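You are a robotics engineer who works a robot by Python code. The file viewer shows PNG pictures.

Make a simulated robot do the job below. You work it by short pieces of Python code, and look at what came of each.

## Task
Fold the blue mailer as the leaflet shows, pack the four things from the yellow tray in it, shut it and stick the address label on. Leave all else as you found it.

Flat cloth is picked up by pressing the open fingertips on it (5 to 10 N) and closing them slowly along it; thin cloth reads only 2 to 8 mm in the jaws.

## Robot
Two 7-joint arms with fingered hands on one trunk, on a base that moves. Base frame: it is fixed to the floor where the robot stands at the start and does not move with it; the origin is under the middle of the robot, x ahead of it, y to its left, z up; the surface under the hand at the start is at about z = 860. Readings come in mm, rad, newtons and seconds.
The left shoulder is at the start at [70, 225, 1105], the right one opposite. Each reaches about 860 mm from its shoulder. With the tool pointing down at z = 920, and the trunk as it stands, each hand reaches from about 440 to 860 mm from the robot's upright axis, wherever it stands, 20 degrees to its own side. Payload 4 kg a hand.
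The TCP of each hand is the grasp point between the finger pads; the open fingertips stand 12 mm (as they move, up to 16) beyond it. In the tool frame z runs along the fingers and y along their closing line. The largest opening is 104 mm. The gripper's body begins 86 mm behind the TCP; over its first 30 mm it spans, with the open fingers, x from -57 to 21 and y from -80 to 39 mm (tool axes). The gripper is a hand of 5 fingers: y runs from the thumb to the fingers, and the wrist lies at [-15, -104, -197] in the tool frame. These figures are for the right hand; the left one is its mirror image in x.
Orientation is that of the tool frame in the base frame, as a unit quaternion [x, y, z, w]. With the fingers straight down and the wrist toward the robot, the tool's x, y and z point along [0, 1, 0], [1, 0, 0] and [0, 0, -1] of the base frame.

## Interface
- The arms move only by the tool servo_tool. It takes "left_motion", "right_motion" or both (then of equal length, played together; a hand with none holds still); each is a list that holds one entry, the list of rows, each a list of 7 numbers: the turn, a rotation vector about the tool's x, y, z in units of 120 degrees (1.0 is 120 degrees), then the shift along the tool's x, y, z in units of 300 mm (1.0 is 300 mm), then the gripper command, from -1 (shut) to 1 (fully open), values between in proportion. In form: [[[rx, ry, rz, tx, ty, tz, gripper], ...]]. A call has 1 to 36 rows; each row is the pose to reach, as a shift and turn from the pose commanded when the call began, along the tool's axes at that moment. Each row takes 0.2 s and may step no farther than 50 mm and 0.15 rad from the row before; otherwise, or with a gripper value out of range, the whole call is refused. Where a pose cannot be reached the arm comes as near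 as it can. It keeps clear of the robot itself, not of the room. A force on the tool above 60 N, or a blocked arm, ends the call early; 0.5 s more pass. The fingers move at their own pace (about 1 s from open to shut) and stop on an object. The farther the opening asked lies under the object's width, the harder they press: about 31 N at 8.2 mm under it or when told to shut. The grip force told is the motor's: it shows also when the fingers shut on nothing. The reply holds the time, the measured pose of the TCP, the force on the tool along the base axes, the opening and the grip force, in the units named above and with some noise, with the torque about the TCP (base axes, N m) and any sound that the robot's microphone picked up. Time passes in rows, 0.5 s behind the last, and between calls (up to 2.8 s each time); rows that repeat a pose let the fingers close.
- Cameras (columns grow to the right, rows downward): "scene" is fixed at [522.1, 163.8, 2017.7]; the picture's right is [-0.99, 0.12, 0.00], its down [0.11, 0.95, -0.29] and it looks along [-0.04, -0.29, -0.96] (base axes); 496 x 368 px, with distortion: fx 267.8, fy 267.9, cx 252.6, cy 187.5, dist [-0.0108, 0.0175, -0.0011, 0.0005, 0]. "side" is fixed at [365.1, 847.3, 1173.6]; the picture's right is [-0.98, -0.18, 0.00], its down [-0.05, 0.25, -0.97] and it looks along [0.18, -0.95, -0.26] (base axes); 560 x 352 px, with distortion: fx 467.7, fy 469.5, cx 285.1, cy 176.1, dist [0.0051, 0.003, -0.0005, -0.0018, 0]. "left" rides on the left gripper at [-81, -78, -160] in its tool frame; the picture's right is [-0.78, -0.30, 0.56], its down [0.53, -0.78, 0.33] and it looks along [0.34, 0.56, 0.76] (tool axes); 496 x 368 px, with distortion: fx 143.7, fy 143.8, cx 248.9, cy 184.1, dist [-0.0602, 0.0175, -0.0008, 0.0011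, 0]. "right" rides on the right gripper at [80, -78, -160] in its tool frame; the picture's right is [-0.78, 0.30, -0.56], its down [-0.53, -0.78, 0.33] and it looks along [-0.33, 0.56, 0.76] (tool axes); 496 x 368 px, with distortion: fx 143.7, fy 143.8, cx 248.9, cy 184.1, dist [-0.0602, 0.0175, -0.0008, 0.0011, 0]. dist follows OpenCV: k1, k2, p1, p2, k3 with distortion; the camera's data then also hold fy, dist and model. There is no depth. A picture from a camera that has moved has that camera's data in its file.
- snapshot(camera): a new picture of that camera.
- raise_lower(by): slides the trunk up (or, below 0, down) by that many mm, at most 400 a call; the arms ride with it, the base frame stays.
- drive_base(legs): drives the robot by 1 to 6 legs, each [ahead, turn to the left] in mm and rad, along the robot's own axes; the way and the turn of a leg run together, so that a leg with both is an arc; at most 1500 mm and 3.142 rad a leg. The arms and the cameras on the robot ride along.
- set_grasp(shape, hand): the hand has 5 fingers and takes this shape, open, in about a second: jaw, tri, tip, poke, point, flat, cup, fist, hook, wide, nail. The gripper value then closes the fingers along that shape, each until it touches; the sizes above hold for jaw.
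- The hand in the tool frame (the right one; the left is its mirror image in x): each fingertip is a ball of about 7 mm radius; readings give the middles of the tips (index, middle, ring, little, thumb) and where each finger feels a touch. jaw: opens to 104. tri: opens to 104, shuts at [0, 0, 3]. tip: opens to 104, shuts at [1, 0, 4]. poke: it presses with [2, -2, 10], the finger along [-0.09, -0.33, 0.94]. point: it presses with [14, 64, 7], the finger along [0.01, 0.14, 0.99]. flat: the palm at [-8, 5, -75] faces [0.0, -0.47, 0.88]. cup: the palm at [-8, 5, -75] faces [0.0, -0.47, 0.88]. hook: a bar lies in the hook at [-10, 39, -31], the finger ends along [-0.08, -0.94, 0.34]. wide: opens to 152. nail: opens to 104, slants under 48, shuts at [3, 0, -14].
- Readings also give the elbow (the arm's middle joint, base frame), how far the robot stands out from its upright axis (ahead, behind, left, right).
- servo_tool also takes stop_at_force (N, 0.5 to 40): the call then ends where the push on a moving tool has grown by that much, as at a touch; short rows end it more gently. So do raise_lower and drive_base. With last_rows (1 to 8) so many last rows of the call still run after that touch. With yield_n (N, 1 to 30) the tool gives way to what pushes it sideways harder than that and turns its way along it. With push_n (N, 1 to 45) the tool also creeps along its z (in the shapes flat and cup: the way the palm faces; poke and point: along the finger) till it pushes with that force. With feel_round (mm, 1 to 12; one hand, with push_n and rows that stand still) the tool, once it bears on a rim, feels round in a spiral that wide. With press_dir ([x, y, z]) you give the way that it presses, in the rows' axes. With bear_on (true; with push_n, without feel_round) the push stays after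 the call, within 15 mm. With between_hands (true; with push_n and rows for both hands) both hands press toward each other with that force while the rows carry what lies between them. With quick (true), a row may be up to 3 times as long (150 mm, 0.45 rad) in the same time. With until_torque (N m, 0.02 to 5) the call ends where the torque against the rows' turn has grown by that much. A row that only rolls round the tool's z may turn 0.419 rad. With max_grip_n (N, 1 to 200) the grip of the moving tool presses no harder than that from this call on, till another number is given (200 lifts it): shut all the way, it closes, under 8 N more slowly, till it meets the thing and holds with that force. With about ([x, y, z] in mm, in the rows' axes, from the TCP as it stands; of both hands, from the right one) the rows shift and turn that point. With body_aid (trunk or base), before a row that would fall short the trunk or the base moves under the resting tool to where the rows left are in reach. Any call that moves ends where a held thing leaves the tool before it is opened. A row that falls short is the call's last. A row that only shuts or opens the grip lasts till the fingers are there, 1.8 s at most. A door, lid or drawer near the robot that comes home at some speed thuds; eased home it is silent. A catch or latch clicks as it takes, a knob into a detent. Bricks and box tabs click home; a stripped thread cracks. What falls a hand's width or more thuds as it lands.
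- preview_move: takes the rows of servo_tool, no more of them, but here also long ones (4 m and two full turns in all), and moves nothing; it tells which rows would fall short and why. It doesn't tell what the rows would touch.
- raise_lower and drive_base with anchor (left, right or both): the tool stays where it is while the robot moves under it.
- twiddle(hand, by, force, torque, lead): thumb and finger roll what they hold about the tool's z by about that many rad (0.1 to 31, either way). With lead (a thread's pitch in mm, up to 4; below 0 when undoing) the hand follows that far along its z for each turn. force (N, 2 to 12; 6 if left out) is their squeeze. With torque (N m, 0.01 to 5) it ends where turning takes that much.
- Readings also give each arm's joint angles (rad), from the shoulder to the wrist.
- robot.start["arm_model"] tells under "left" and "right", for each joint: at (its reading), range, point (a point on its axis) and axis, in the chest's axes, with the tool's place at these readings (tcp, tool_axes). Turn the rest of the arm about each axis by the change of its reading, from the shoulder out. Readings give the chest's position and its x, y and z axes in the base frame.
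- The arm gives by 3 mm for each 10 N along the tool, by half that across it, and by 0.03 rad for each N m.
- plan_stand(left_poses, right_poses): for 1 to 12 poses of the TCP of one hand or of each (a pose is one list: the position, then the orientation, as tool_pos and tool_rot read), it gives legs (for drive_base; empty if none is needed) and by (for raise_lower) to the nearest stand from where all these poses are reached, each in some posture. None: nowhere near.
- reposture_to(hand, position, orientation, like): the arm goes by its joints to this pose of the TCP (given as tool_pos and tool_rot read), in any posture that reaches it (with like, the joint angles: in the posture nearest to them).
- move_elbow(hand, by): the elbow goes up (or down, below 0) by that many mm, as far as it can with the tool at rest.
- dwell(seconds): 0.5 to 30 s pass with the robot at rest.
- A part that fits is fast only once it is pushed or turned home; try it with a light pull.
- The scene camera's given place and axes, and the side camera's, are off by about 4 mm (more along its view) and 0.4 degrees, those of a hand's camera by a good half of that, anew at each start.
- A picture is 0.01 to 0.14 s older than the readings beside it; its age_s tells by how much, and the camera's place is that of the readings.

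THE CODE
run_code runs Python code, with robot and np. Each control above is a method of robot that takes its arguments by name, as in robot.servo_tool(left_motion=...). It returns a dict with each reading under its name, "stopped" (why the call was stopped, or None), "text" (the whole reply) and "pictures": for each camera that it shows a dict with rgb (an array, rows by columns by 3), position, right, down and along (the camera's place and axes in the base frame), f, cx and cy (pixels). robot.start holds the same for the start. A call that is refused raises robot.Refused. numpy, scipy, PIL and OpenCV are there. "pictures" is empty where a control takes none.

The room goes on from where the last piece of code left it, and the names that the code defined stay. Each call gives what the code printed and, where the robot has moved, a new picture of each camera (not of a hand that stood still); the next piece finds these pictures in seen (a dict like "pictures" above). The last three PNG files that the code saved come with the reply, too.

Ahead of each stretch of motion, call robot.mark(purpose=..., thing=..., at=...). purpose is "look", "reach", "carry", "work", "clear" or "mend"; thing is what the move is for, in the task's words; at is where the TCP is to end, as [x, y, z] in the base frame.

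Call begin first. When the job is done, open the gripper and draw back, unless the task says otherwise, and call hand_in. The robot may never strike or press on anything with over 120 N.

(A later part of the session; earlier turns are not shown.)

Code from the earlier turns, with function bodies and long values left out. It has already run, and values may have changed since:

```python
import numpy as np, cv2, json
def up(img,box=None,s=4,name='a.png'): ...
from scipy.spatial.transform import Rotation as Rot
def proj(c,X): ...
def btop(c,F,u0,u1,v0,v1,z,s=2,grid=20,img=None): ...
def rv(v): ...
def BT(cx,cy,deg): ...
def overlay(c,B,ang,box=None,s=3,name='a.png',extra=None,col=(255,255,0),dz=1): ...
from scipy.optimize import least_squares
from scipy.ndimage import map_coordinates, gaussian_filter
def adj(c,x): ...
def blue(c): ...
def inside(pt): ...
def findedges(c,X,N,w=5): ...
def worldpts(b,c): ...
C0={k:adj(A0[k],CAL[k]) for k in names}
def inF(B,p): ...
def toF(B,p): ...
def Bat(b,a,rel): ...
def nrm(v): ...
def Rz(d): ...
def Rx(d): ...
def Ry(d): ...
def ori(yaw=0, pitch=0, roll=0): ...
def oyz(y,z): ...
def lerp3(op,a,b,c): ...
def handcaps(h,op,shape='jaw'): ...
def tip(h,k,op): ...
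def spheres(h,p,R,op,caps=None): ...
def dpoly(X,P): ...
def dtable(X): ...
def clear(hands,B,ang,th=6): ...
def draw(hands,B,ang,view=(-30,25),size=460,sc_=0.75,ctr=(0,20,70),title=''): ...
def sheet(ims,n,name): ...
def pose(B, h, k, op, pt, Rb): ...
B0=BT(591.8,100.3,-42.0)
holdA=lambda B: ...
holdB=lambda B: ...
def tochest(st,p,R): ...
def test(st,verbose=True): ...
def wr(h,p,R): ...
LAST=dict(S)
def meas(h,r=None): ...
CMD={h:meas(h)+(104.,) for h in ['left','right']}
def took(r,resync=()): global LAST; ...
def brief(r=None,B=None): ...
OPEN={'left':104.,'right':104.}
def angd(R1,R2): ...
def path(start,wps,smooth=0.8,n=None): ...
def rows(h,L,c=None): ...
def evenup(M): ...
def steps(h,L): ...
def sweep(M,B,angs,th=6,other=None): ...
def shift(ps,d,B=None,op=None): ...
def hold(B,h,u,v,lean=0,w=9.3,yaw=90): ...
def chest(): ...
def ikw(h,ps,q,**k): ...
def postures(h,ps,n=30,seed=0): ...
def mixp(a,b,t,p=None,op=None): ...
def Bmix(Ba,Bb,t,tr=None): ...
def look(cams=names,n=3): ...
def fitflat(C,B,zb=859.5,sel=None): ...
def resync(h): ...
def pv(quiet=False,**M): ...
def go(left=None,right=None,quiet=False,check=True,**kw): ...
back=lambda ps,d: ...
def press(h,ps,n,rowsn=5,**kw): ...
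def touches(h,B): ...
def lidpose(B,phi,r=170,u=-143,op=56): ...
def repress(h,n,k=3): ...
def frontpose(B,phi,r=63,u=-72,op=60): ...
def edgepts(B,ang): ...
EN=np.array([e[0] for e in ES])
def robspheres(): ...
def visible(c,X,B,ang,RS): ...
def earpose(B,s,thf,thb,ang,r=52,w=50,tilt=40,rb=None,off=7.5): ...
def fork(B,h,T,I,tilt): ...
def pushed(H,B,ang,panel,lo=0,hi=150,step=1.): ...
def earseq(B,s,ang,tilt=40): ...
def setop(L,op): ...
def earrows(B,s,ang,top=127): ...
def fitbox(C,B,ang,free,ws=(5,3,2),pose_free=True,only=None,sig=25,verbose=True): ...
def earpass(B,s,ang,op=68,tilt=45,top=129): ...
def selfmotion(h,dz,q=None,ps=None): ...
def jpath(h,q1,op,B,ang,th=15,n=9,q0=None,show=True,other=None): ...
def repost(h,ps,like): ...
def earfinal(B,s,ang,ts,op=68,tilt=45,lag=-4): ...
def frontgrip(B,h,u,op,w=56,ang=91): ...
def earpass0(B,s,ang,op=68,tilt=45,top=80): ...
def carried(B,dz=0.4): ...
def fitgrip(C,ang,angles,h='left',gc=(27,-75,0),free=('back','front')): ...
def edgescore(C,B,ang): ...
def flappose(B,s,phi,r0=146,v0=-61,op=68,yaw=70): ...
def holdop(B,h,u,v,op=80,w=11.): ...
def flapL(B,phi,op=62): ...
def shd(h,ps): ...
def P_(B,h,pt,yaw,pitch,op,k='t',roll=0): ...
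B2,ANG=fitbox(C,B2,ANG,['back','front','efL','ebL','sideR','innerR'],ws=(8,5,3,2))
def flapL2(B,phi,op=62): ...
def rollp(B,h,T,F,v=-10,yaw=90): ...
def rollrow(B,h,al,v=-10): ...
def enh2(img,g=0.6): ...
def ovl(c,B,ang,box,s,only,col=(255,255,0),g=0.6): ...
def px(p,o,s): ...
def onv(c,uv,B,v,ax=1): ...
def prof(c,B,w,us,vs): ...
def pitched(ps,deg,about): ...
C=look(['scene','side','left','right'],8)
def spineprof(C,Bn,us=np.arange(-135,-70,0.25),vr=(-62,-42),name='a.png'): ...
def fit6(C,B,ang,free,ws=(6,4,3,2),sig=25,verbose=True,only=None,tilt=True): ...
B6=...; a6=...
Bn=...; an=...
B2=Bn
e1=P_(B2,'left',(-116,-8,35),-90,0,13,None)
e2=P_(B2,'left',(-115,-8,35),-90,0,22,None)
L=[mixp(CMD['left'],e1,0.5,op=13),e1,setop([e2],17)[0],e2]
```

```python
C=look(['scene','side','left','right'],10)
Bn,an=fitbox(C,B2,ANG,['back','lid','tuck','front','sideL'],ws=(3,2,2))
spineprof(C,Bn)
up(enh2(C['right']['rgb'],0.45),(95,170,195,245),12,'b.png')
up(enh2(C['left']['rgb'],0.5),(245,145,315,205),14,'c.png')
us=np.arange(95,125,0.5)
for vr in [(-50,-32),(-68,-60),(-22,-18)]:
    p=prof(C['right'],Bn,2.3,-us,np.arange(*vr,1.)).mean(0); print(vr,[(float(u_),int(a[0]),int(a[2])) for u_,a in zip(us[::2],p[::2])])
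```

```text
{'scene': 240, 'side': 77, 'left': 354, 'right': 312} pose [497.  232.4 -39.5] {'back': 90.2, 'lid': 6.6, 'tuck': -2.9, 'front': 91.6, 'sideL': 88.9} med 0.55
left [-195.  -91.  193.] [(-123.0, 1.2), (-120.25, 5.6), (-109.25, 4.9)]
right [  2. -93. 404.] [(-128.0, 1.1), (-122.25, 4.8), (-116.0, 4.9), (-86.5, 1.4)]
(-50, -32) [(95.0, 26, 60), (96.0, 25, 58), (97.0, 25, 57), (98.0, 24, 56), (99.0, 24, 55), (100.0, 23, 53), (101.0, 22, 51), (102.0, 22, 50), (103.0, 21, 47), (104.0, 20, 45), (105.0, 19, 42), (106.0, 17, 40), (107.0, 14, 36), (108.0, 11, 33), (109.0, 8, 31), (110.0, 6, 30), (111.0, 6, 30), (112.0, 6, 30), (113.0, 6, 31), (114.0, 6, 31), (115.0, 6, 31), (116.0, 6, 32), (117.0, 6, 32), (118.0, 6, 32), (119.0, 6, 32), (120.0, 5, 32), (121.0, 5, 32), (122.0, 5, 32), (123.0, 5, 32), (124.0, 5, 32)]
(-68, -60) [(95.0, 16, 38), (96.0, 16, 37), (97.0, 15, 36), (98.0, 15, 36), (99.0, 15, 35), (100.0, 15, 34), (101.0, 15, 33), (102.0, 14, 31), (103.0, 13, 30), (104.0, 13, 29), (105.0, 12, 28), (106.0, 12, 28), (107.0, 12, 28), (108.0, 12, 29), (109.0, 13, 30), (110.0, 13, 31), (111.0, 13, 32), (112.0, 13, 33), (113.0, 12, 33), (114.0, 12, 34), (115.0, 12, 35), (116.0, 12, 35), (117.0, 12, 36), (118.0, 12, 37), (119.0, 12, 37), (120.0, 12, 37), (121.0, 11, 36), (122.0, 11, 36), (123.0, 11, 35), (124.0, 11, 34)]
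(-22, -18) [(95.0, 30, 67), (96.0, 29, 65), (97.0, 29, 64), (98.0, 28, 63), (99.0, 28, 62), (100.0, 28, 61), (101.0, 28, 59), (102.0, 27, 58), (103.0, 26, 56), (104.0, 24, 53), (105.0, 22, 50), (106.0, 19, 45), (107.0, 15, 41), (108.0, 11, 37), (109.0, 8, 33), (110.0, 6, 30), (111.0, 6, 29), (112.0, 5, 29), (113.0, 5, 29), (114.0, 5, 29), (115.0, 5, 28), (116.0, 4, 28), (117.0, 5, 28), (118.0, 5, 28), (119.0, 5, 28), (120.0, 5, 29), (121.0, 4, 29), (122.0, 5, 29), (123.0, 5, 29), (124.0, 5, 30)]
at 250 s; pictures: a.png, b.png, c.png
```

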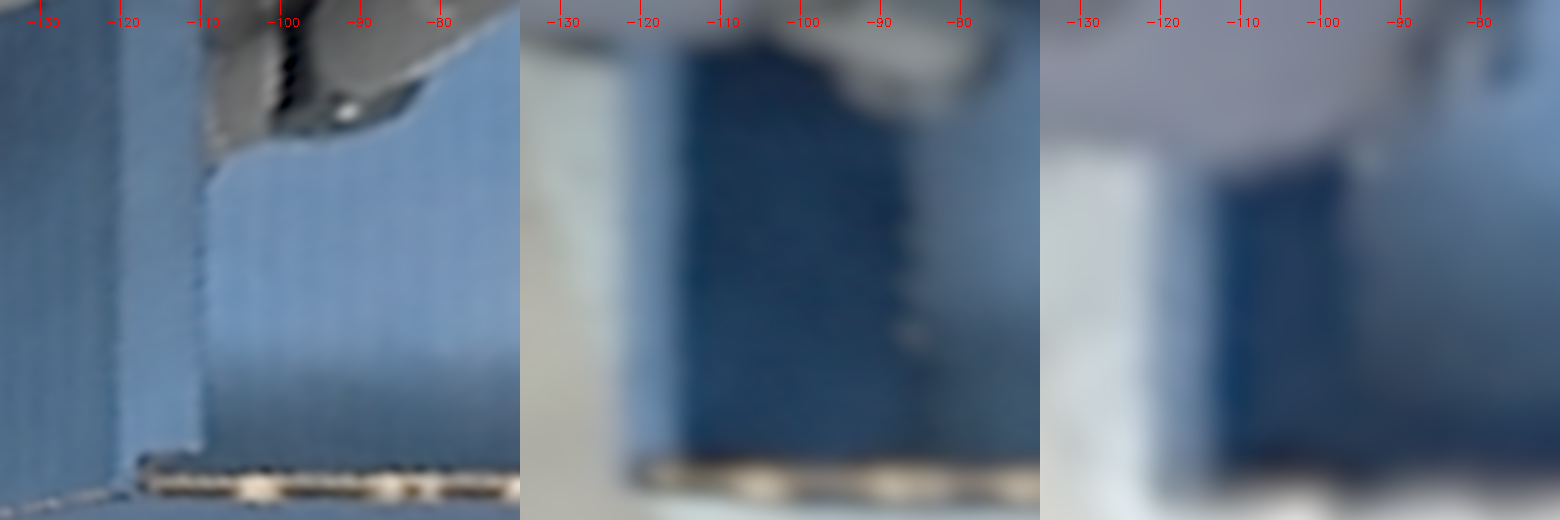

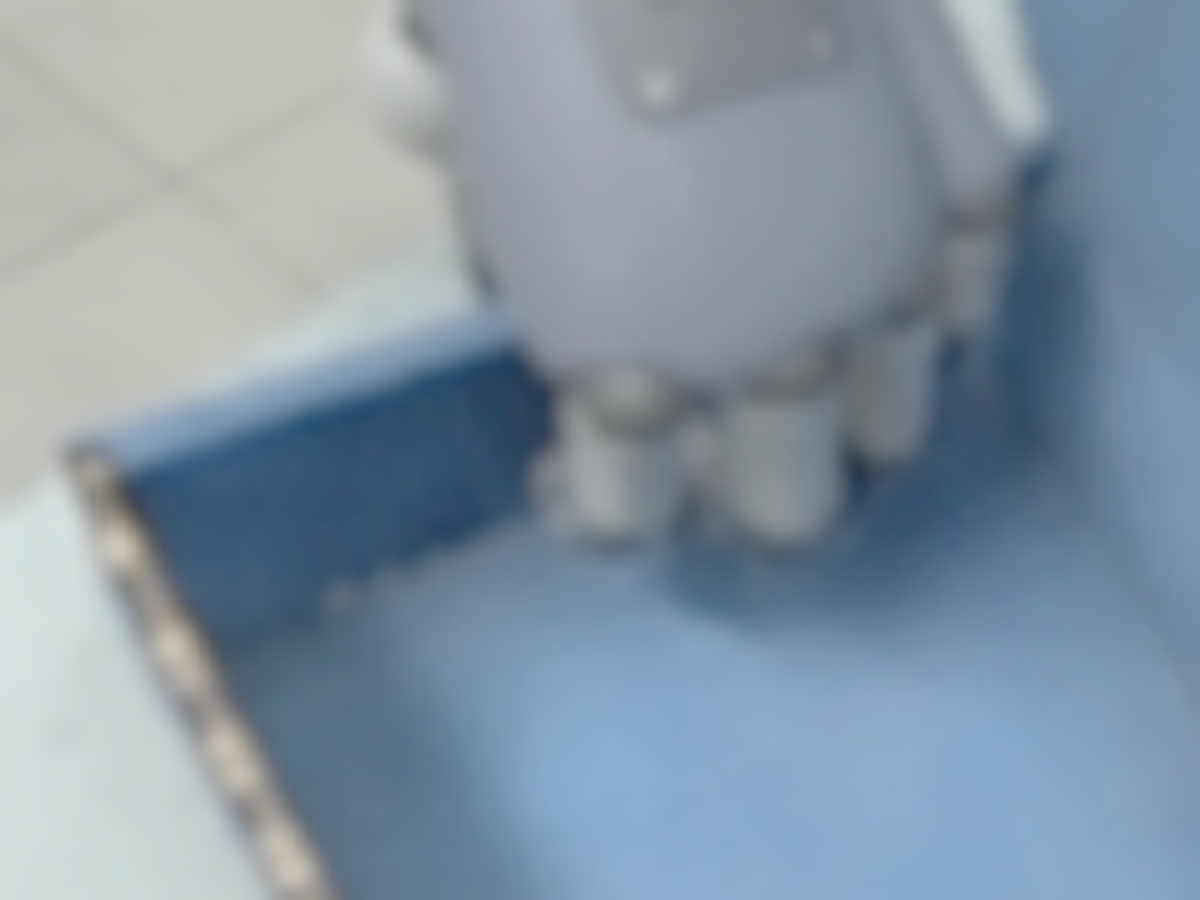

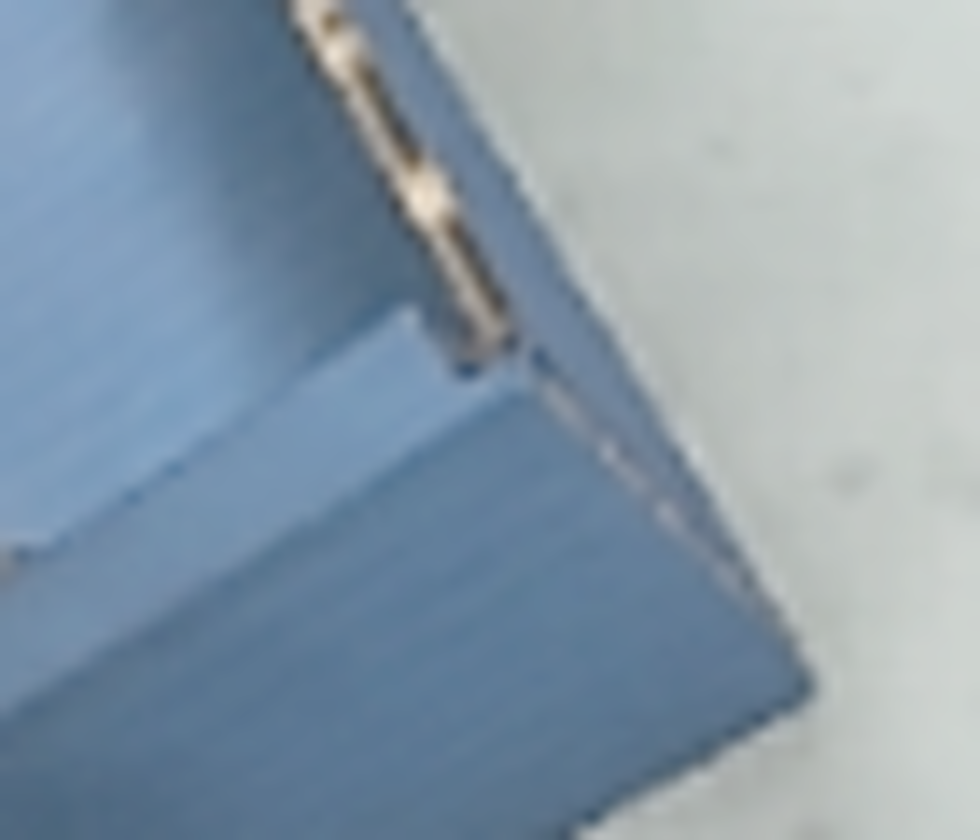

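```python
B2=Bn; ANG.update(an); ANG.update(spineL=55,innerL=122,sideL=89.5)
FD=nrm([-0.09,-0.33,0.94]); PK=np.array([2,-2,10.])
def pokeR(B,pt,yaw=0,extra=0):
    R=ori(yaw,19.3); d=R@FD; ax=np.cross(d,[0,0,-1.]); R=rv(nrm(ax)*np.arcsin(np.linalg.norm(ax)))@R
    R=R@Rot.from_rotvec([-np.radians(extra),0,0]).as_matrix()
    return pose(B,'right',PK,104,pt,R)
pinL=P_(B2,'left',(-119.5,-3,24),-90,0,0,None)
pk=pokeR(B2,(-113.5,-56,84),8)
print((pk[1]@FD).round(3), toF(B2,pk[0]).round(1), shd('right',pk))
print(clear({'left':setop([pinL],6)[0],'right':setop([pk],0)[0]},B2,{**ANG,'lid':0},15))
print(clear({'left':setop([pinL],6)[0],'right':CMD['right']},B2,ANG,15))
o1=shift(CMD['right'],(0,34,14),B2); o2=shift(CMD['right'],(-5,36,52),B2); o3=shift(mixp(CMD['right'],pk,0.3,p=CMD['right'][0]),(-30,-40,55),B2)
hov=shift(pk,(0,0,14)); o4=shift(pk,(20,-25,130),B2)
R1=path(CMD['right'],[(o1,16),(o2,22),(o3,35)],smooth=0.6)
R2=path(o3,[((o4[0],o4[1],62),38),((hov[0],hov[1],62),28)],smooth=0.7)
sweep({'right':R1},B2,{**ANG,'lid':0},th=6,other={'left':setop([pinL],6)[0]}) if False else None
for p in R1[2:]+setop(R2,0): print(toF(B2,p[0]).round(),[c for c in clear({'right':p,'left':setop([pinL],6)[0]},B2,{**ANG,'lid':0},10) if c[0]!='l'])
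pv(right=R1+R2)
postures('right',pk)
sheet([draw({'left':setop([pinL],6)[0],'right':setop([pk],0)[0]},B2,{**ANG,'lid':0},view=v_,ctr=(-110,-40,110),sc_=1.0,size=450) for v_ in [(0,10),(90,15),(0,85)]],3,'a.png')
```

```text
[ 0. -0. -1.] [-110.4  -57.    93.9] 500.6379477307991
['l.m2-base 11', 'l.i2-efL -1', 'l.m2-ebL -1', 'l.m2-sideL 1', 'l.i0-spineL 12', 'l.m2-innerL -8', 'l.m2-TABLE 13', 'r.t2-front 7', 'r.t2-efL 8', 'r.t2-sideL 5', 'r.t2-spineL -2', 'r.t2-innerL -2', 'HANDS palm-i0 4']
['l.m2-base 11', 'l.i2-efL -1', 'l.m2-ebL -1', 'l.flange-wingL 14', 'l.m2-sideL 1', 'l.i0-spineL 12', 'l.m2-innerL -8', 'l.m2-TABLE 13', 'r.i0-tuck -2']
[ 18.  63. 279.] ['r.i1-tuck 5']
[ 16.  68. 296.] ['r.i2-tuck 10']
[ 12.  60. 311.] []
[  3.  36. 316.] []
[ -7.   7. 317.] []
[-11.  -7. 318.] []
[-20. -15. 308.] []
[-36. -31. 288.] []
[-56. -49. 265.] []
[-75. -67. 241.] []
[-89. -77. 217.] []
[-96. -75. 191.] []
[-100.  -69.  166.] []
[-105.  -64.  140.] []
[-109.  -59.  119.] ['HANDS i1-palm 12']
[-110.  -57.  108.] ['HANDS i1-palm 7']
18 rows; ["right hand would fall short: row 13, 14, 15, 16, 17, 18 (row 13: the arm would meet the robot's body; short by 27.0 mm and 0.052 rad; no clear posture reaches the last pose from here; it does with the base -100.0 mm ahead and 0.0 to the left and the trunk moved by -150.0; it does with the tool turned by [0.244, 0.07, 0.07] rad about the base axes; with body_aid the robot looks for a place from which the rows are in reach)"]
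[ 1.02 -0.39 -1.62  1.48  0.07 -1.95  1.8 ] margin 0.01 elbow [ 318.  109. 1079.]
at 250 s; pictures: scene, side, a.png
```

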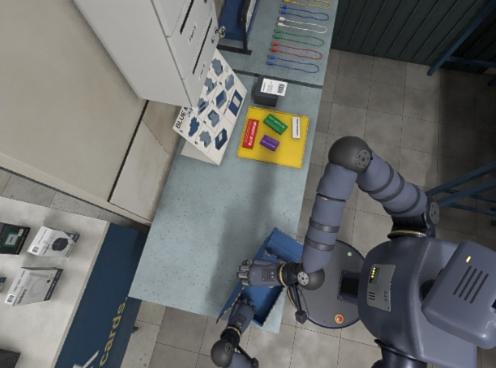

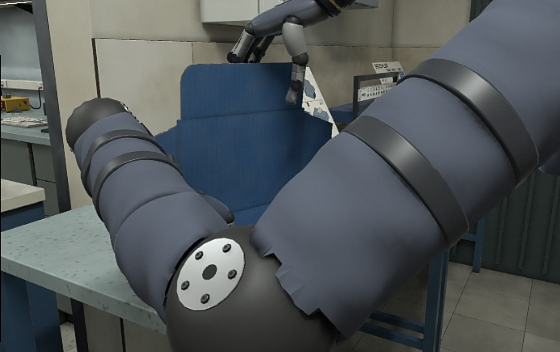

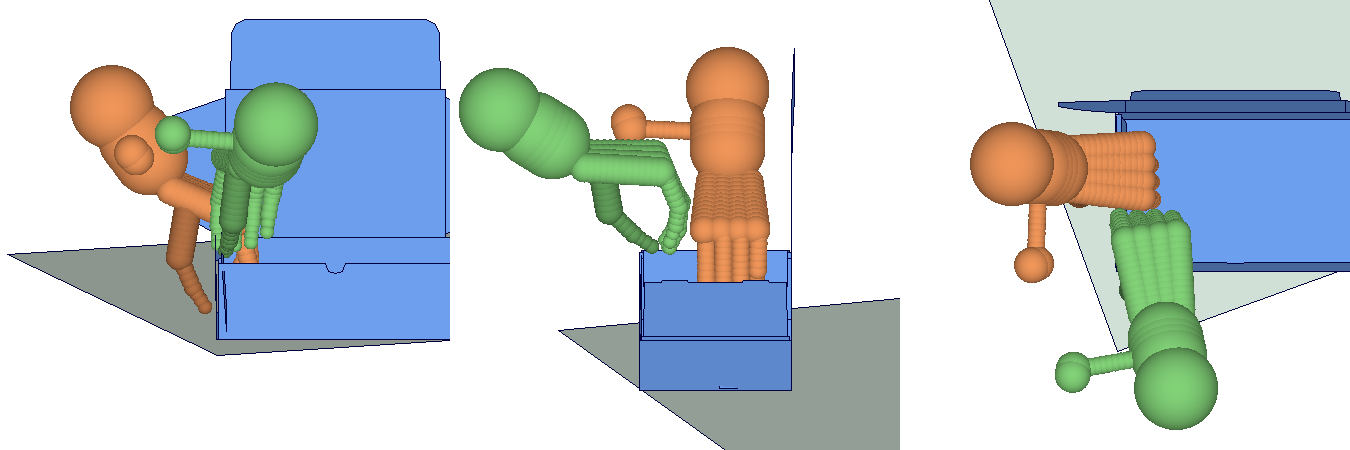

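```python
def pokecaps(h='right'):
    Cs=[c for c in handcaps('right',0) if c[3][0] not in 'imrlt']
    J={'i':[(6,25,-75),(5,31,-30),(3,10,-13),(2.6,0.3,3.4)],'m':[(-11,30,-85),(-11,32,-36),(-11,8,-26),(-11,-8,-38)],'r':[(-28,29,-85),(-28,31,-38),(-28,8,-28),(-28,-8,-40)],'l':[(-46,28,-86),(-45,30,-45),(-44,10,-38),(-43,-4,-48)],'t':[(2,-28,-98),(2,-42,-50),(0,-40,-18),(0,-25,-10)]}
    for k,j in J.items():
        rr=[9.5,8.5,7] if k!='t' else [14,9,7.5]
        for i in range(3): Cs.append((np.array(j[i],float),np.array(j[i+1],float),rr[i],k+str(i)))
    if h=='left': Cs=[(a*[-1,1,1],b*[-1,1,1],r,n) for a,b,r,n in Cs]
    return Cs
XL,rL,nL=spheres('left',pinL[0],pinL[1],6)
q0=np.array(LAST['right_joint angles'])
for v_ in (-58,-64):
  for yaw in (20,30,40,50,60):
    for ex in (0,10):
        ps=pokeR(B2,(-113.5,v_,84),yaw,ex); X,r_,nm=spheres('right',ps[0],ps[1],0,pokecaps())
        D=np.linalg.norm(X[:,None]-XL[None],axis=2)-r_[:,None]-rL[None]; i,j=np.unravel_index(D.argmin(),D.shape)
        q,ep,mg,el=ikw('right',ps,q0,it=120)
        print(v_,yaw,ex,'clear %.0f'%D[i,j],nm[i],nL[j],'ik',round(ep,1),'margin %.2f'%mg,q.round(2),el.round(),(ps[1]@FD@B2[1]).round(2))
```

```text
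-58 20 0 clear 10 i0 palm ik 0.1 margin 0.05 [ 1.41 -0.35 -1.88  1.62  0.48 -1.71  2.06] [ 355.   81. 1179.] [-0. -0. -1.]
-58 20 10 clear 18 i0 palm ik 0.2 margin 0.02 [ 1.29 -0.38 -1.92  1.61  0.24 -1.84  2.05] [ 347.   92. 1146.] [-0.06  0.16 -0.98]
-58 30 0 clear 7 r0 palm ik 0.2 margin 0.14 [ 1.41 -0.26 -1.87  1.71  0.41 -1.58  1.96] [ 354.   51. 1178.] [-0.  0. -1.]
-58 30 10 clear 15 r0 palm ik 0.2 margin 0.13 [ 1.3  -0.28 -1.91  1.72  0.15 -1.7   1.97] [ 347.   58. 1145.] [-0.09  0.15 -0.98]
-58 40 0 clear 3 r0 palm ik 0.2 margin 0.23 [ 1.41 -0.17 -1.87  1.77  0.35 -1.42  1.85] [ 351.   22. 1177.] [ 0.  0. -1.]
-58 40 10 clear 11 r1 palm ik 0.2 margin 0.23 [ 1.31 -0.17 -1.91  1.8   0.08 -1.53  1.88] [ 343.   24. 1144.] [-0.11  0.13 -0.98]
-58 50 0 clear 0 r0 palm ik 0.1 margin 0.31 [ 1.42 -0.09 -1.87  1.81  0.32 -1.23  1.74] [ 346.   -5. 1179.] [ 0.  0. -1.]
-58 50 10 clear 6 r1 palm ik 0.2 margin 0.33 [ 1.31 -0.07 -1.9   1.85  0.04 -1.32  1.8 ] [ 337.   -8. 1146.] [-0.13  0.11 -0.98]
-58 60 0 clear -2 r1 palm ik 0.1 margin 0.38 [ 1.44 -0.02 -1.87  1.82  0.33 -1.03  1.63] [ 340.  -28. 1185.] [-0. -0. -1.]
-58 60 10 clear 2 r1 palm ik 0.1 margin 0.42 [ 1.33  0.02 -1.9   1.87  0.01 -1.09  1.73] [ 330.  -36. 1151.] [-0.15  0.09 -0.98]
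-64 20 0 clear 15 r0 palm ik 0.1 margin 0.04 [ 1.4  -0.36 -1.88  1.62  0.48 -1.72  2.07] [ 354.   85. 1179.] [-0. -0. -1.]
-64 20 10 clear 23 r0 palm ik 0.2 margin 0.01 [ 1.29 -0.39 -1.92  1.61  0.23 -1.85  2.05] [ 346.   95. 1145.] [-0.06  0.16 -0.98]
-64 30 0 clear 11 r0 palm ik 0.2 margin 0.13 [ 1.41 -0.27 -1.87  1.71  0.41 -1.59  1.97] [ 354.   55. 1177.] [-0.  0. -1.]
-64 30 10 clear 19 r0 palm ik 0.2 margin 0.12 [ 1.3  -0.29 -1.92  1.72  0.15 -1.71  1.97] [ 346.   62. 1144.] [-0.09  0.15 -0.98]
-64 40 0 clear 7 r0 palm ik 0.2 margin 0.22 [ 1.41 -0.19 -1.87  1.78  0.35 -1.43  1.86] [ 351.   26. 1177.] [ 0.  0. -1.]
-64 40 10 clear 15 r0 palm ik 0.2 margin 0.22 [ 1.3  -0.18 -1.91  1.81  0.08 -1.54  1.88] [ 343.   28. 1143.] [-0.11  0.13 -0.98]
-64 50 0 clear 4 r0 palm ik 0.1 margin 0.30 [ 1.42 -0.1  -1.87  1.82  0.32 -1.25  1.75] [ 346.   -2. 1179.] [ 0.  0. -1.]
-64 50 10 clear 11 r1 palm ik 0.2 margin 0.32 [ 1.31 -0.08 -1.9   1.86  0.03 -1.34  1.8 ] [ 337.   -5. 1145.] [-0.13  0.11 -0.98]
-64 60 0 clear 1 l1 palm ik 0.1 margin 0.37 [ 1.43 -0.03 -1.87  1.83  0.32 -1.04  1.64] [ 341.  -25. 1184.] [-0. -0. -1.]
-64 60 10 clear 6 l1 palm ik 0.1 margin 0.41 [ 1.33  0.01 -1.9   1.88  0.01 -1.11  1.73] [ 330.  -33. 1150.] [-0.15  0.09 -0.98]
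at 250 s; pictures: none, as the robot has not moved
```

```python
pinL=P_(B2,'left',(-119.0,-3,25),-90,0,0,None)
L=[mixp(CMD['left'],pinL,0.5,op=22),mixp(CMD['left'],pinL,1,op=22),pinL]
robot.mark(purpose='mend',thing='left inner side wall of the blue mailer',at=pinL[0].round().tolist())
r=go(left=L,max_grip_n=28)
touches('left',B2)
C=look(['scene','side','left','right'],4)
Bn,an=fitbox(C,B2,ANG,['back','lid','tuck','front','sideL'],ws=(4,3,2))
spineprof(C,Bn)
```

```text
t 252.0 stopped: None
  left pos [570.5 326.1 883.7] err [ 0.2 -0.1 -1.3] 0.3deg F [-0.6, -0.1, -1.2] T [-0.06, 0.0, -0.12] w 14.0 gf 27.8 q [ 0.62  0.69 -0.57  1.55  1.52 -1.66 -1.35]
  right pos [ 514.4  196.6 1119.4] err [ 3.8 -0.2 -3.4] 0.4deg F [0.9, -0.1, 0.4] T [-0.03, 0.0, -0.03] w 61.8 gf 0.0 q [ 2.22  0.14 -1.96  2.01  1.18 -1.1   1.79]
  > left_touch: [[-5.9, 7.7, 1.7], [11.5, 7.2, 3.2], [28.7, 7.3, -0.3], -, [-0.9, -1.0, -0.2]]
  > right_touch: [[9.8, 32.0, 3.0], -, -, -, -]
  > left joints allow a turn about the tool's z of: [2.094, -3.142]
left touch in box: [[-111.4, -8.8, 22.0], [-111.8, 8.6, 20.5], [-111.6, 25.9, 24.0], None, [-120.1, -3.7, 23.9]]
left tips in box: [[-107.3, -7.6, 21.5], [-106.1, 8.4, 20.0], [-105.6, 25.3, 24.0], [-105.0, 39.1, 35.3], [-125.0, -3.6, 23.7]]
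{'scene': 295, 'side': 76, 'left': 408, 'right': 293} pose [498.5 231.4 -39.1] {'back': 91.0, 'lid': 4.8, 'tuck': 0.3, 'front': 90.5, 'sideL': 90.0} med 0.86
left [-201.  -82.  182.] [(-120.0, 5.8), (-108.25, 2.4)]
right [  1. -95. 404.] [(-128.0, 1.3), (-122.5, 5.0), (-116.0, 5.4), (-93.75, 1.3)]
at 252 s; pictures: scene, left, side, a.png
```

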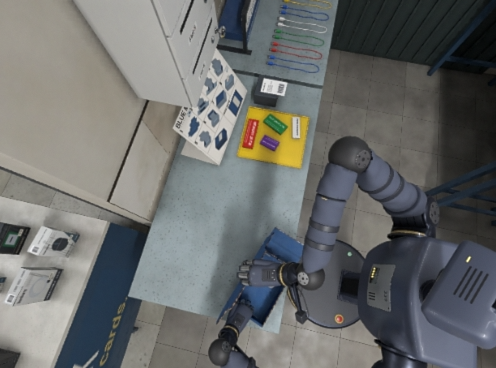

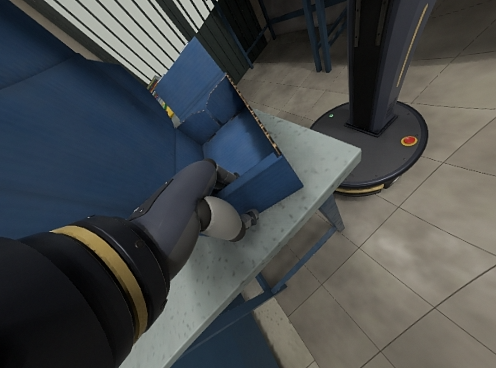

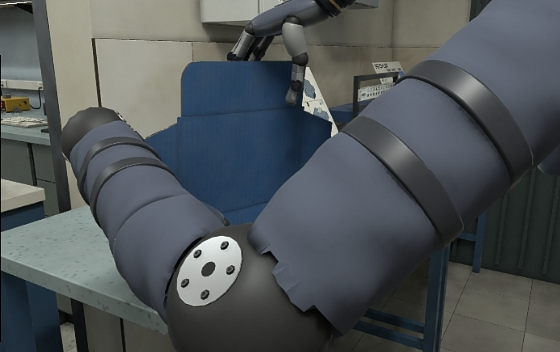

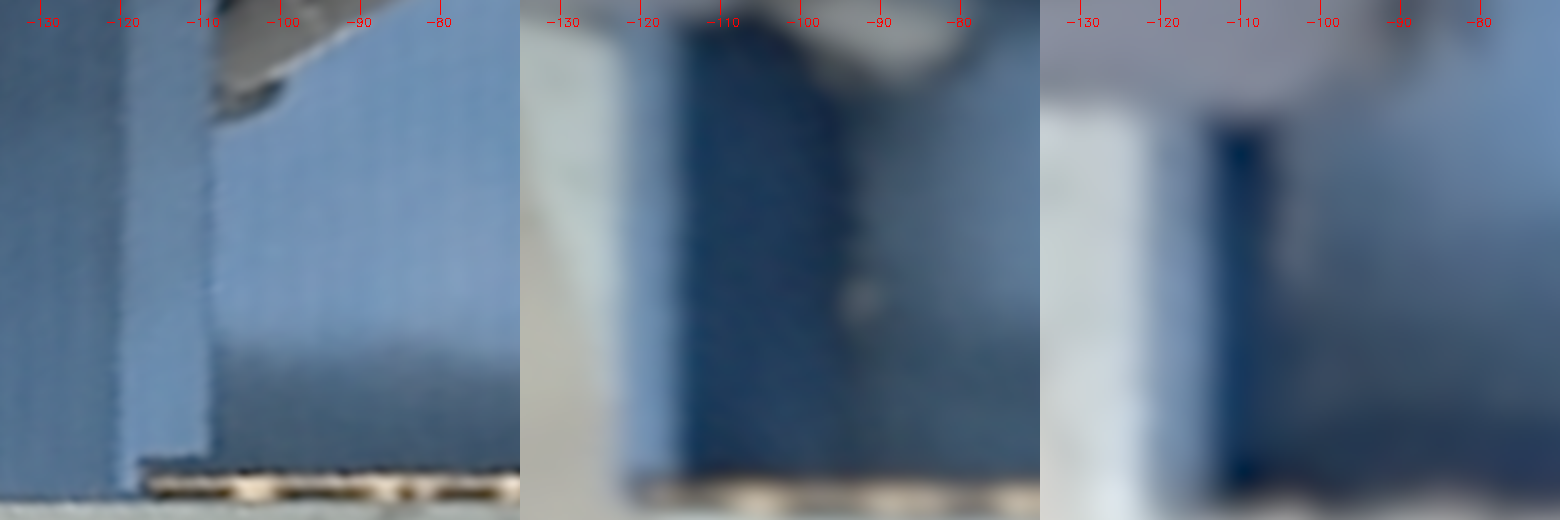

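```python
B2=Bn; ANG.update(an)
pk=pokeR(B2,(-113.8,-62,84),32,4)
hov=shift(pk,(0,0,9)); o4=shift(pk,(25,-25,110),B2)
o1=shift(CMD['right'],(0,32,14),B2); o2=shift(CMD['right'],(-5,34,52),B2); o3=shift(mixp(CMD['right'],pk,0.3,p=CMD['right'][0]),(-30,-45,55),B2)
o3=(o3[0],o3[1],62)
R1=path(CMD['right'],[(o1,15),(o2,22),(o3,35)],smooth=0.6)
R2=path(o3,[((o4[0],o4[1],62),38),((hov[0],hov[1],62),26)],smooth=0.7)
if pv(right=R1+R2+setop([pk],62)):
    robot.mark(purpose='mend',thing='left inner side wall of the blue mailer',at=hov[0].round().tolist())
    r=go(right=R1,quiet=True)
    r=took(robot.set_grasp(shape='poke',hand='right')); OPEN['right']=104.; CMD['right']=setop([CMD['right']],104)[0]
    print(r['right_fingertips'],r['right_gripper_width'])
    r=go(right=setop(R2,104))
    touches('right',B2)
    C=look(['scene','side','left','right'],4)
    Bn,an=fitbox(C,B2,{**ANG,'lid':0},['back','lid','tuck','front','sideL'],ws=(4,3,2))
    up(enh2(C['left']['rgb'],0.6),(200,90,340,220),7,'a.png'); up(enh2(C['right']['rgb'],0.6),(190,130,330,260),7,'b.png')
```

```text
19 rows; ['every row is in reach']
[[2.0, 4.8, 4.3], [-8.8, -3.7, -42.1], [-25.3, -6.6, -51.4], [-40.5, -8.0, -53.7], [11.1, 0.1, -37.7]] 0.0
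t 258.2 stopped: None
  left pos [570.1 326.3 883.7] err [-0.2  0.1 -1.3] 0.2deg F [0.7, 0.2, -0.7] T [0.05, 0.02, 0.0] w 10.4 gf 28.0 q [ 0.62  0.69 -0.58  1.55  1.52 -1.65 -1.35]
  right pos [521.9 354.  958.6] err [ 2.3 -2.2 -4.2] 0.4deg F [0.4, 0.4, -0.8] T [-0.06, -0.03, 0.0] w 0.0 gf 0.0 q [ 1.4  -0.26 -1.9   1.73  0.33 -1.58  1.96]
  > left_touch: [[-4.1, 8.2, 2.9], [11.2, 7.3, 2.5], [26.7, 5.3, -1.5], -, [-0.1, -1.8, 0.6]]
  > right joints allow a turn about the tool's z of: [0.349, -1.745]
right tips in box: [[-113.1, -58.4, 96.7], [-87.5, -72.0, 139.2], [-70.3, -66.9, 143.3], [-57.4, -65.1, 147.8], [-103.0, -77.0, 135.6]]
{'scene': 286, 'side': 70, 'left': 146, 'right': 47} pose [499.4 226.9 -37.5] {'back': 93.3, 'lid': -2.9, 'tuck': 1.6, 'front': 90.8, 'sideL': 88.6} med 1.1
at 258 s; pictures: scene, right, left, side, a.png, b.png
```

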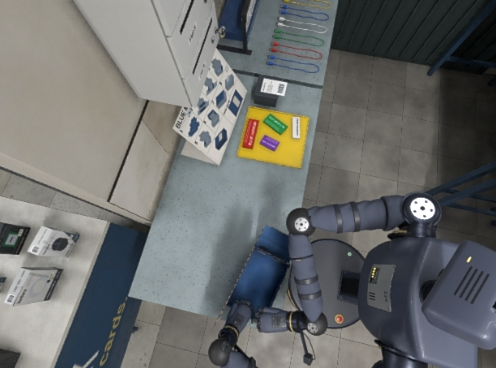

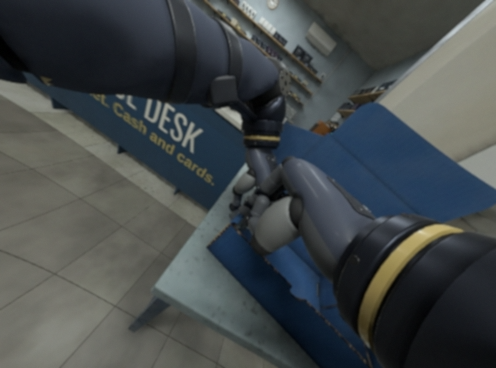

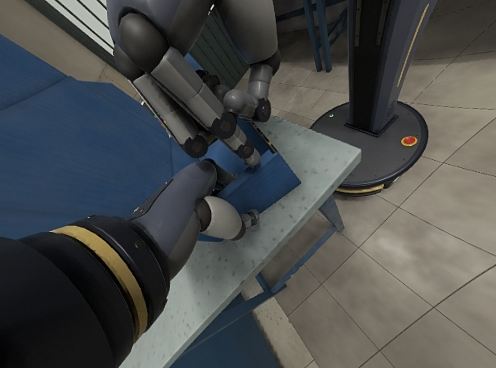

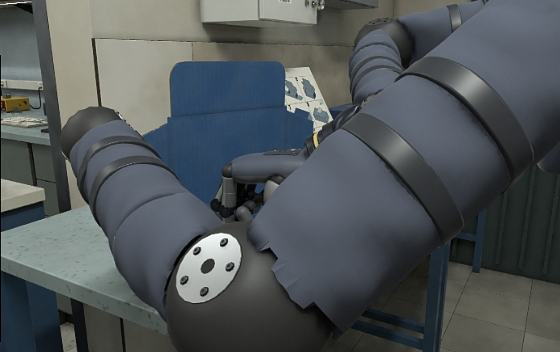

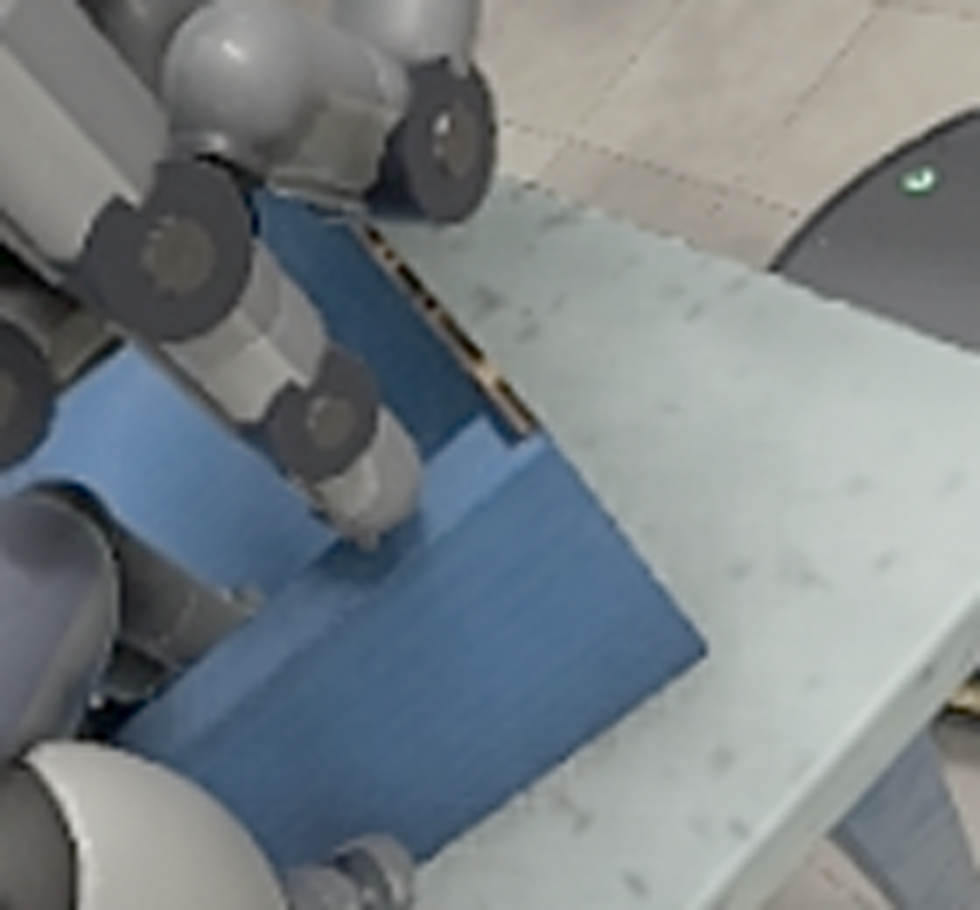

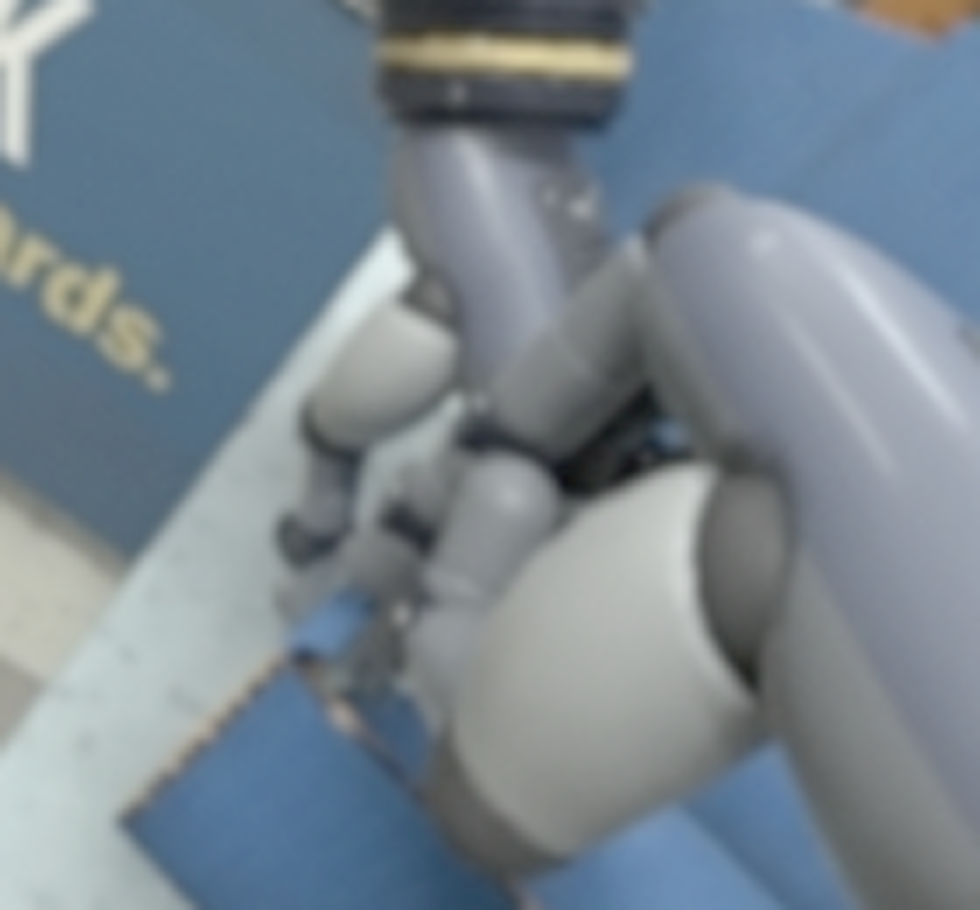

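```python
B6,a6=fit6(C,Bn,an,['back','lid','tuck','front','sideL','sideR','innerR'],ws=(5,4,3,2))
Bq=BT(B6[0][0],B6[0][1],np.degrees(np.arctan2(B6[1][1,1],B6[1][0,1])))
cL,cR=C['left'],C['right']
pR,RR_=meas('right'); tipc=pR+RR_@np.array(LAST['right_fingertips'][0]); print('tip centre',toF(Bq,tipc).round(1),'camL',toF(Bq,cL['position']).round(),'camR',toF(Bq,cR['position']).round())
for nm,p in [('ridge a',(480,418)),('ridge b',(325,548)),('ridge c',(120,722))]:
    print(nm,[onv(cL,px(p,(200,90),7),Bq,w,2).round(1) for w in (82,84)])
for nm,p in [('outer a',(548,445)),('outer c',(175,765))]: print(nm,onv(cL,px(p,(200,90),7),Bq,80.2,2).round(1))
print('ball',onv(cL,px((376,490),(200,90),7),Bq,toF(Bq,tipc)[2],2).round(1),'nail',onv(cL,px((368,545),(200,90),7),Bq,toF(Bq,tipc)[2]-8,2).round(1))
def marks(c,box,s,pts,lines):
    im=cv2.resize(enh2(c['rgb'],0.6)[box[1]:box[3],box[0]:box[2]],None,fx=s,fy=s,interpolation=cv2.INTER_CUBIC)
    f=lambda X:np.round((proj(c,np.array(X))-box[:2]+.5)*s-.5).astype(np.int32)
    for X,rad in pts:
        q=f([X])[0]; rr=np.linalg.norm(f([X+rad*c['down']])[0]-q); cv2.circle(im,tuple(int(t) for t in q),int(rr),(255,0,0),1)
    for l in lines: cv2.polylines(im,[f(l)],False,(255,255,0),1)
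    return im
ln=[np.array([inF(Bq,(u_,v_,w_)) for v_ in np.linspace(-72,-20,8)]) for u_,w_ in [(-113.8,84),(-121.7,80.2)]]
sheet([marks(cL,(225,130,295,200),11,[(tipc,6.3)],ln),marks(cR,(205,185,275,255),11,[(tipc,6.3)],ln)],2,'a.png')
```

```text
{'scene': 292, 'side': 74, 'left': 125, 'right': 92} d(u,v,w) [-0.6  0.1  2.4] rot [-0.4  0.8 -0.2] {'back': 94.9, 'lid': -4.4, 'tuck': 1.2, 'front': 94.5, 'sideL': 85.0, 'sideR': 61.6, 'innerR': -7.3} med 0.96 centre [499.8 227.3 862.4] dir -37.6
tip centre [-116.9  -59.    96.7] camL [-204.  -81.  183.] camR [-106. -210.  223.]
ridge a [array([-110.2,  -71.9,   82. ]), array([-112.1,  -72.1,   84. ])]
ridge b [array([-111.4,  -44.3,   82. ]), array([-113.2,  -45.1,   84. ])]
ridge c [array([-113.3,   -2.3,   82. ]), array([-115.1,   -3.9,   84. ])]
outer a [-119.5  -77.    80.2]
outer c [-124.9   -8.7   80.2]
ball [-122.7  -58.6   96.7] nail [-121.7  -52.3   88.7]
at 258 s; pictures: a.png
```

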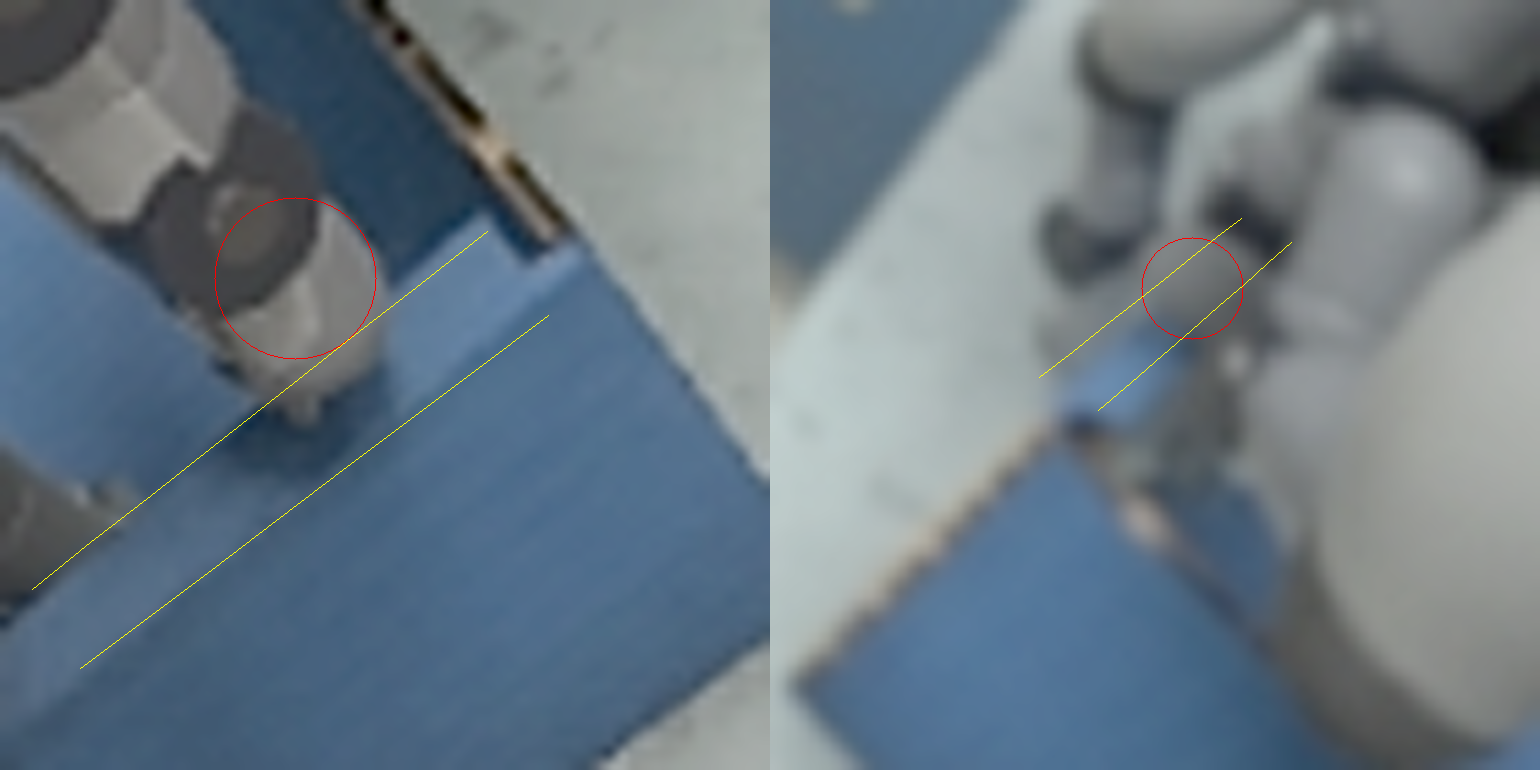

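```python
p0=CMD['right']
L=[shift(p0,(4,0,0),Bq),shift(p0,(6,0,-1.5),Bq)]+[shift(p0,(6,0,-1.5-1.5*k),Bq) for k in range(1,8)]
robot.mark(purpose='work',thing='left inner side wall of the blue mailer',at=L[-1][0].round().tolist())
r=go(right=L,stop_at_force=4)
touches('right',Bq); print(LAST['right_fingertips'][0],LAST.get('right_touch'))
print('F box',(np.array(LAST['right_force'])@Bq[1]).round(1))
C=look(['left','right'],4)
pR,RR_=meas('right'); tipc=pR+RR_@np.array(LAST['right_fingertips'][0])
sheet([marks(C['left'],(225,130,295,200),11,[(tipc,6.3)],ln),marks(C['right'],(205,185,275,255),11,[(tipc,6.3)],ln)],2,'a.png')
```

```text
t 260.5 stopped: stopped in row 9 (right hand): the force on the tool changed by as much as was asked; the commanded pose now lies on the row's line, as far along as the tool got
  left pos [570.3 326.  883.3] err [-0.  -0.2 -1.7] 0.1deg F [0.0, -1.1, -1.7] T [0.03, -0.01, 0.02] w 9.0 gf 28.0 q [ 0.62  0.69 -0.58  1.55  1.52 -1.65 -1.35]
  right pos [517.  351.6 951.5] err [0. 0. 0.] 0.0deg F [0.2, -0.1, 1.1] T [0.0, -0.02, -0.02] w 0.0 gf 0.0 q [ 1.19 -0.2  -1.77  1.75  0.14 -1.64  1.77]
  > left_touch: [[-6.9, 8.1, 2.6], [10.5, 6.6, 2.9], [26.4, 5.4, -0.4], -, [0.3, -1.6, 2.9]]
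  > right_touch: [[3.1, -0.3, 9.1], -, -, -, -]
  > right joints allow a turn about the tool's z of: [0.349, -1.745]
  > stopped in row 9 (right hand): the force on the tool changed by as much as was asked; the commanded pose now lies on the row's line, as far along as the tool got
right touch in box: [[-113.9, -61.4, 83.3], None, None, None, None]
right tips in box: [[-112.2, -62.3, 88.5], [-86.8, -75.6, 132.1], [-69.4, -70.9, 136.2], [-56.5, -69.4, 140.7], [-102.4, -80.2, 128.5]]
[2.6, 0.3, 3.6] [[3.1, -0.3, 9.1], None, None, None, None]
F box [-0.   0.2  1.1]
at 260 s; pictures: scene, right, side, a.png
```

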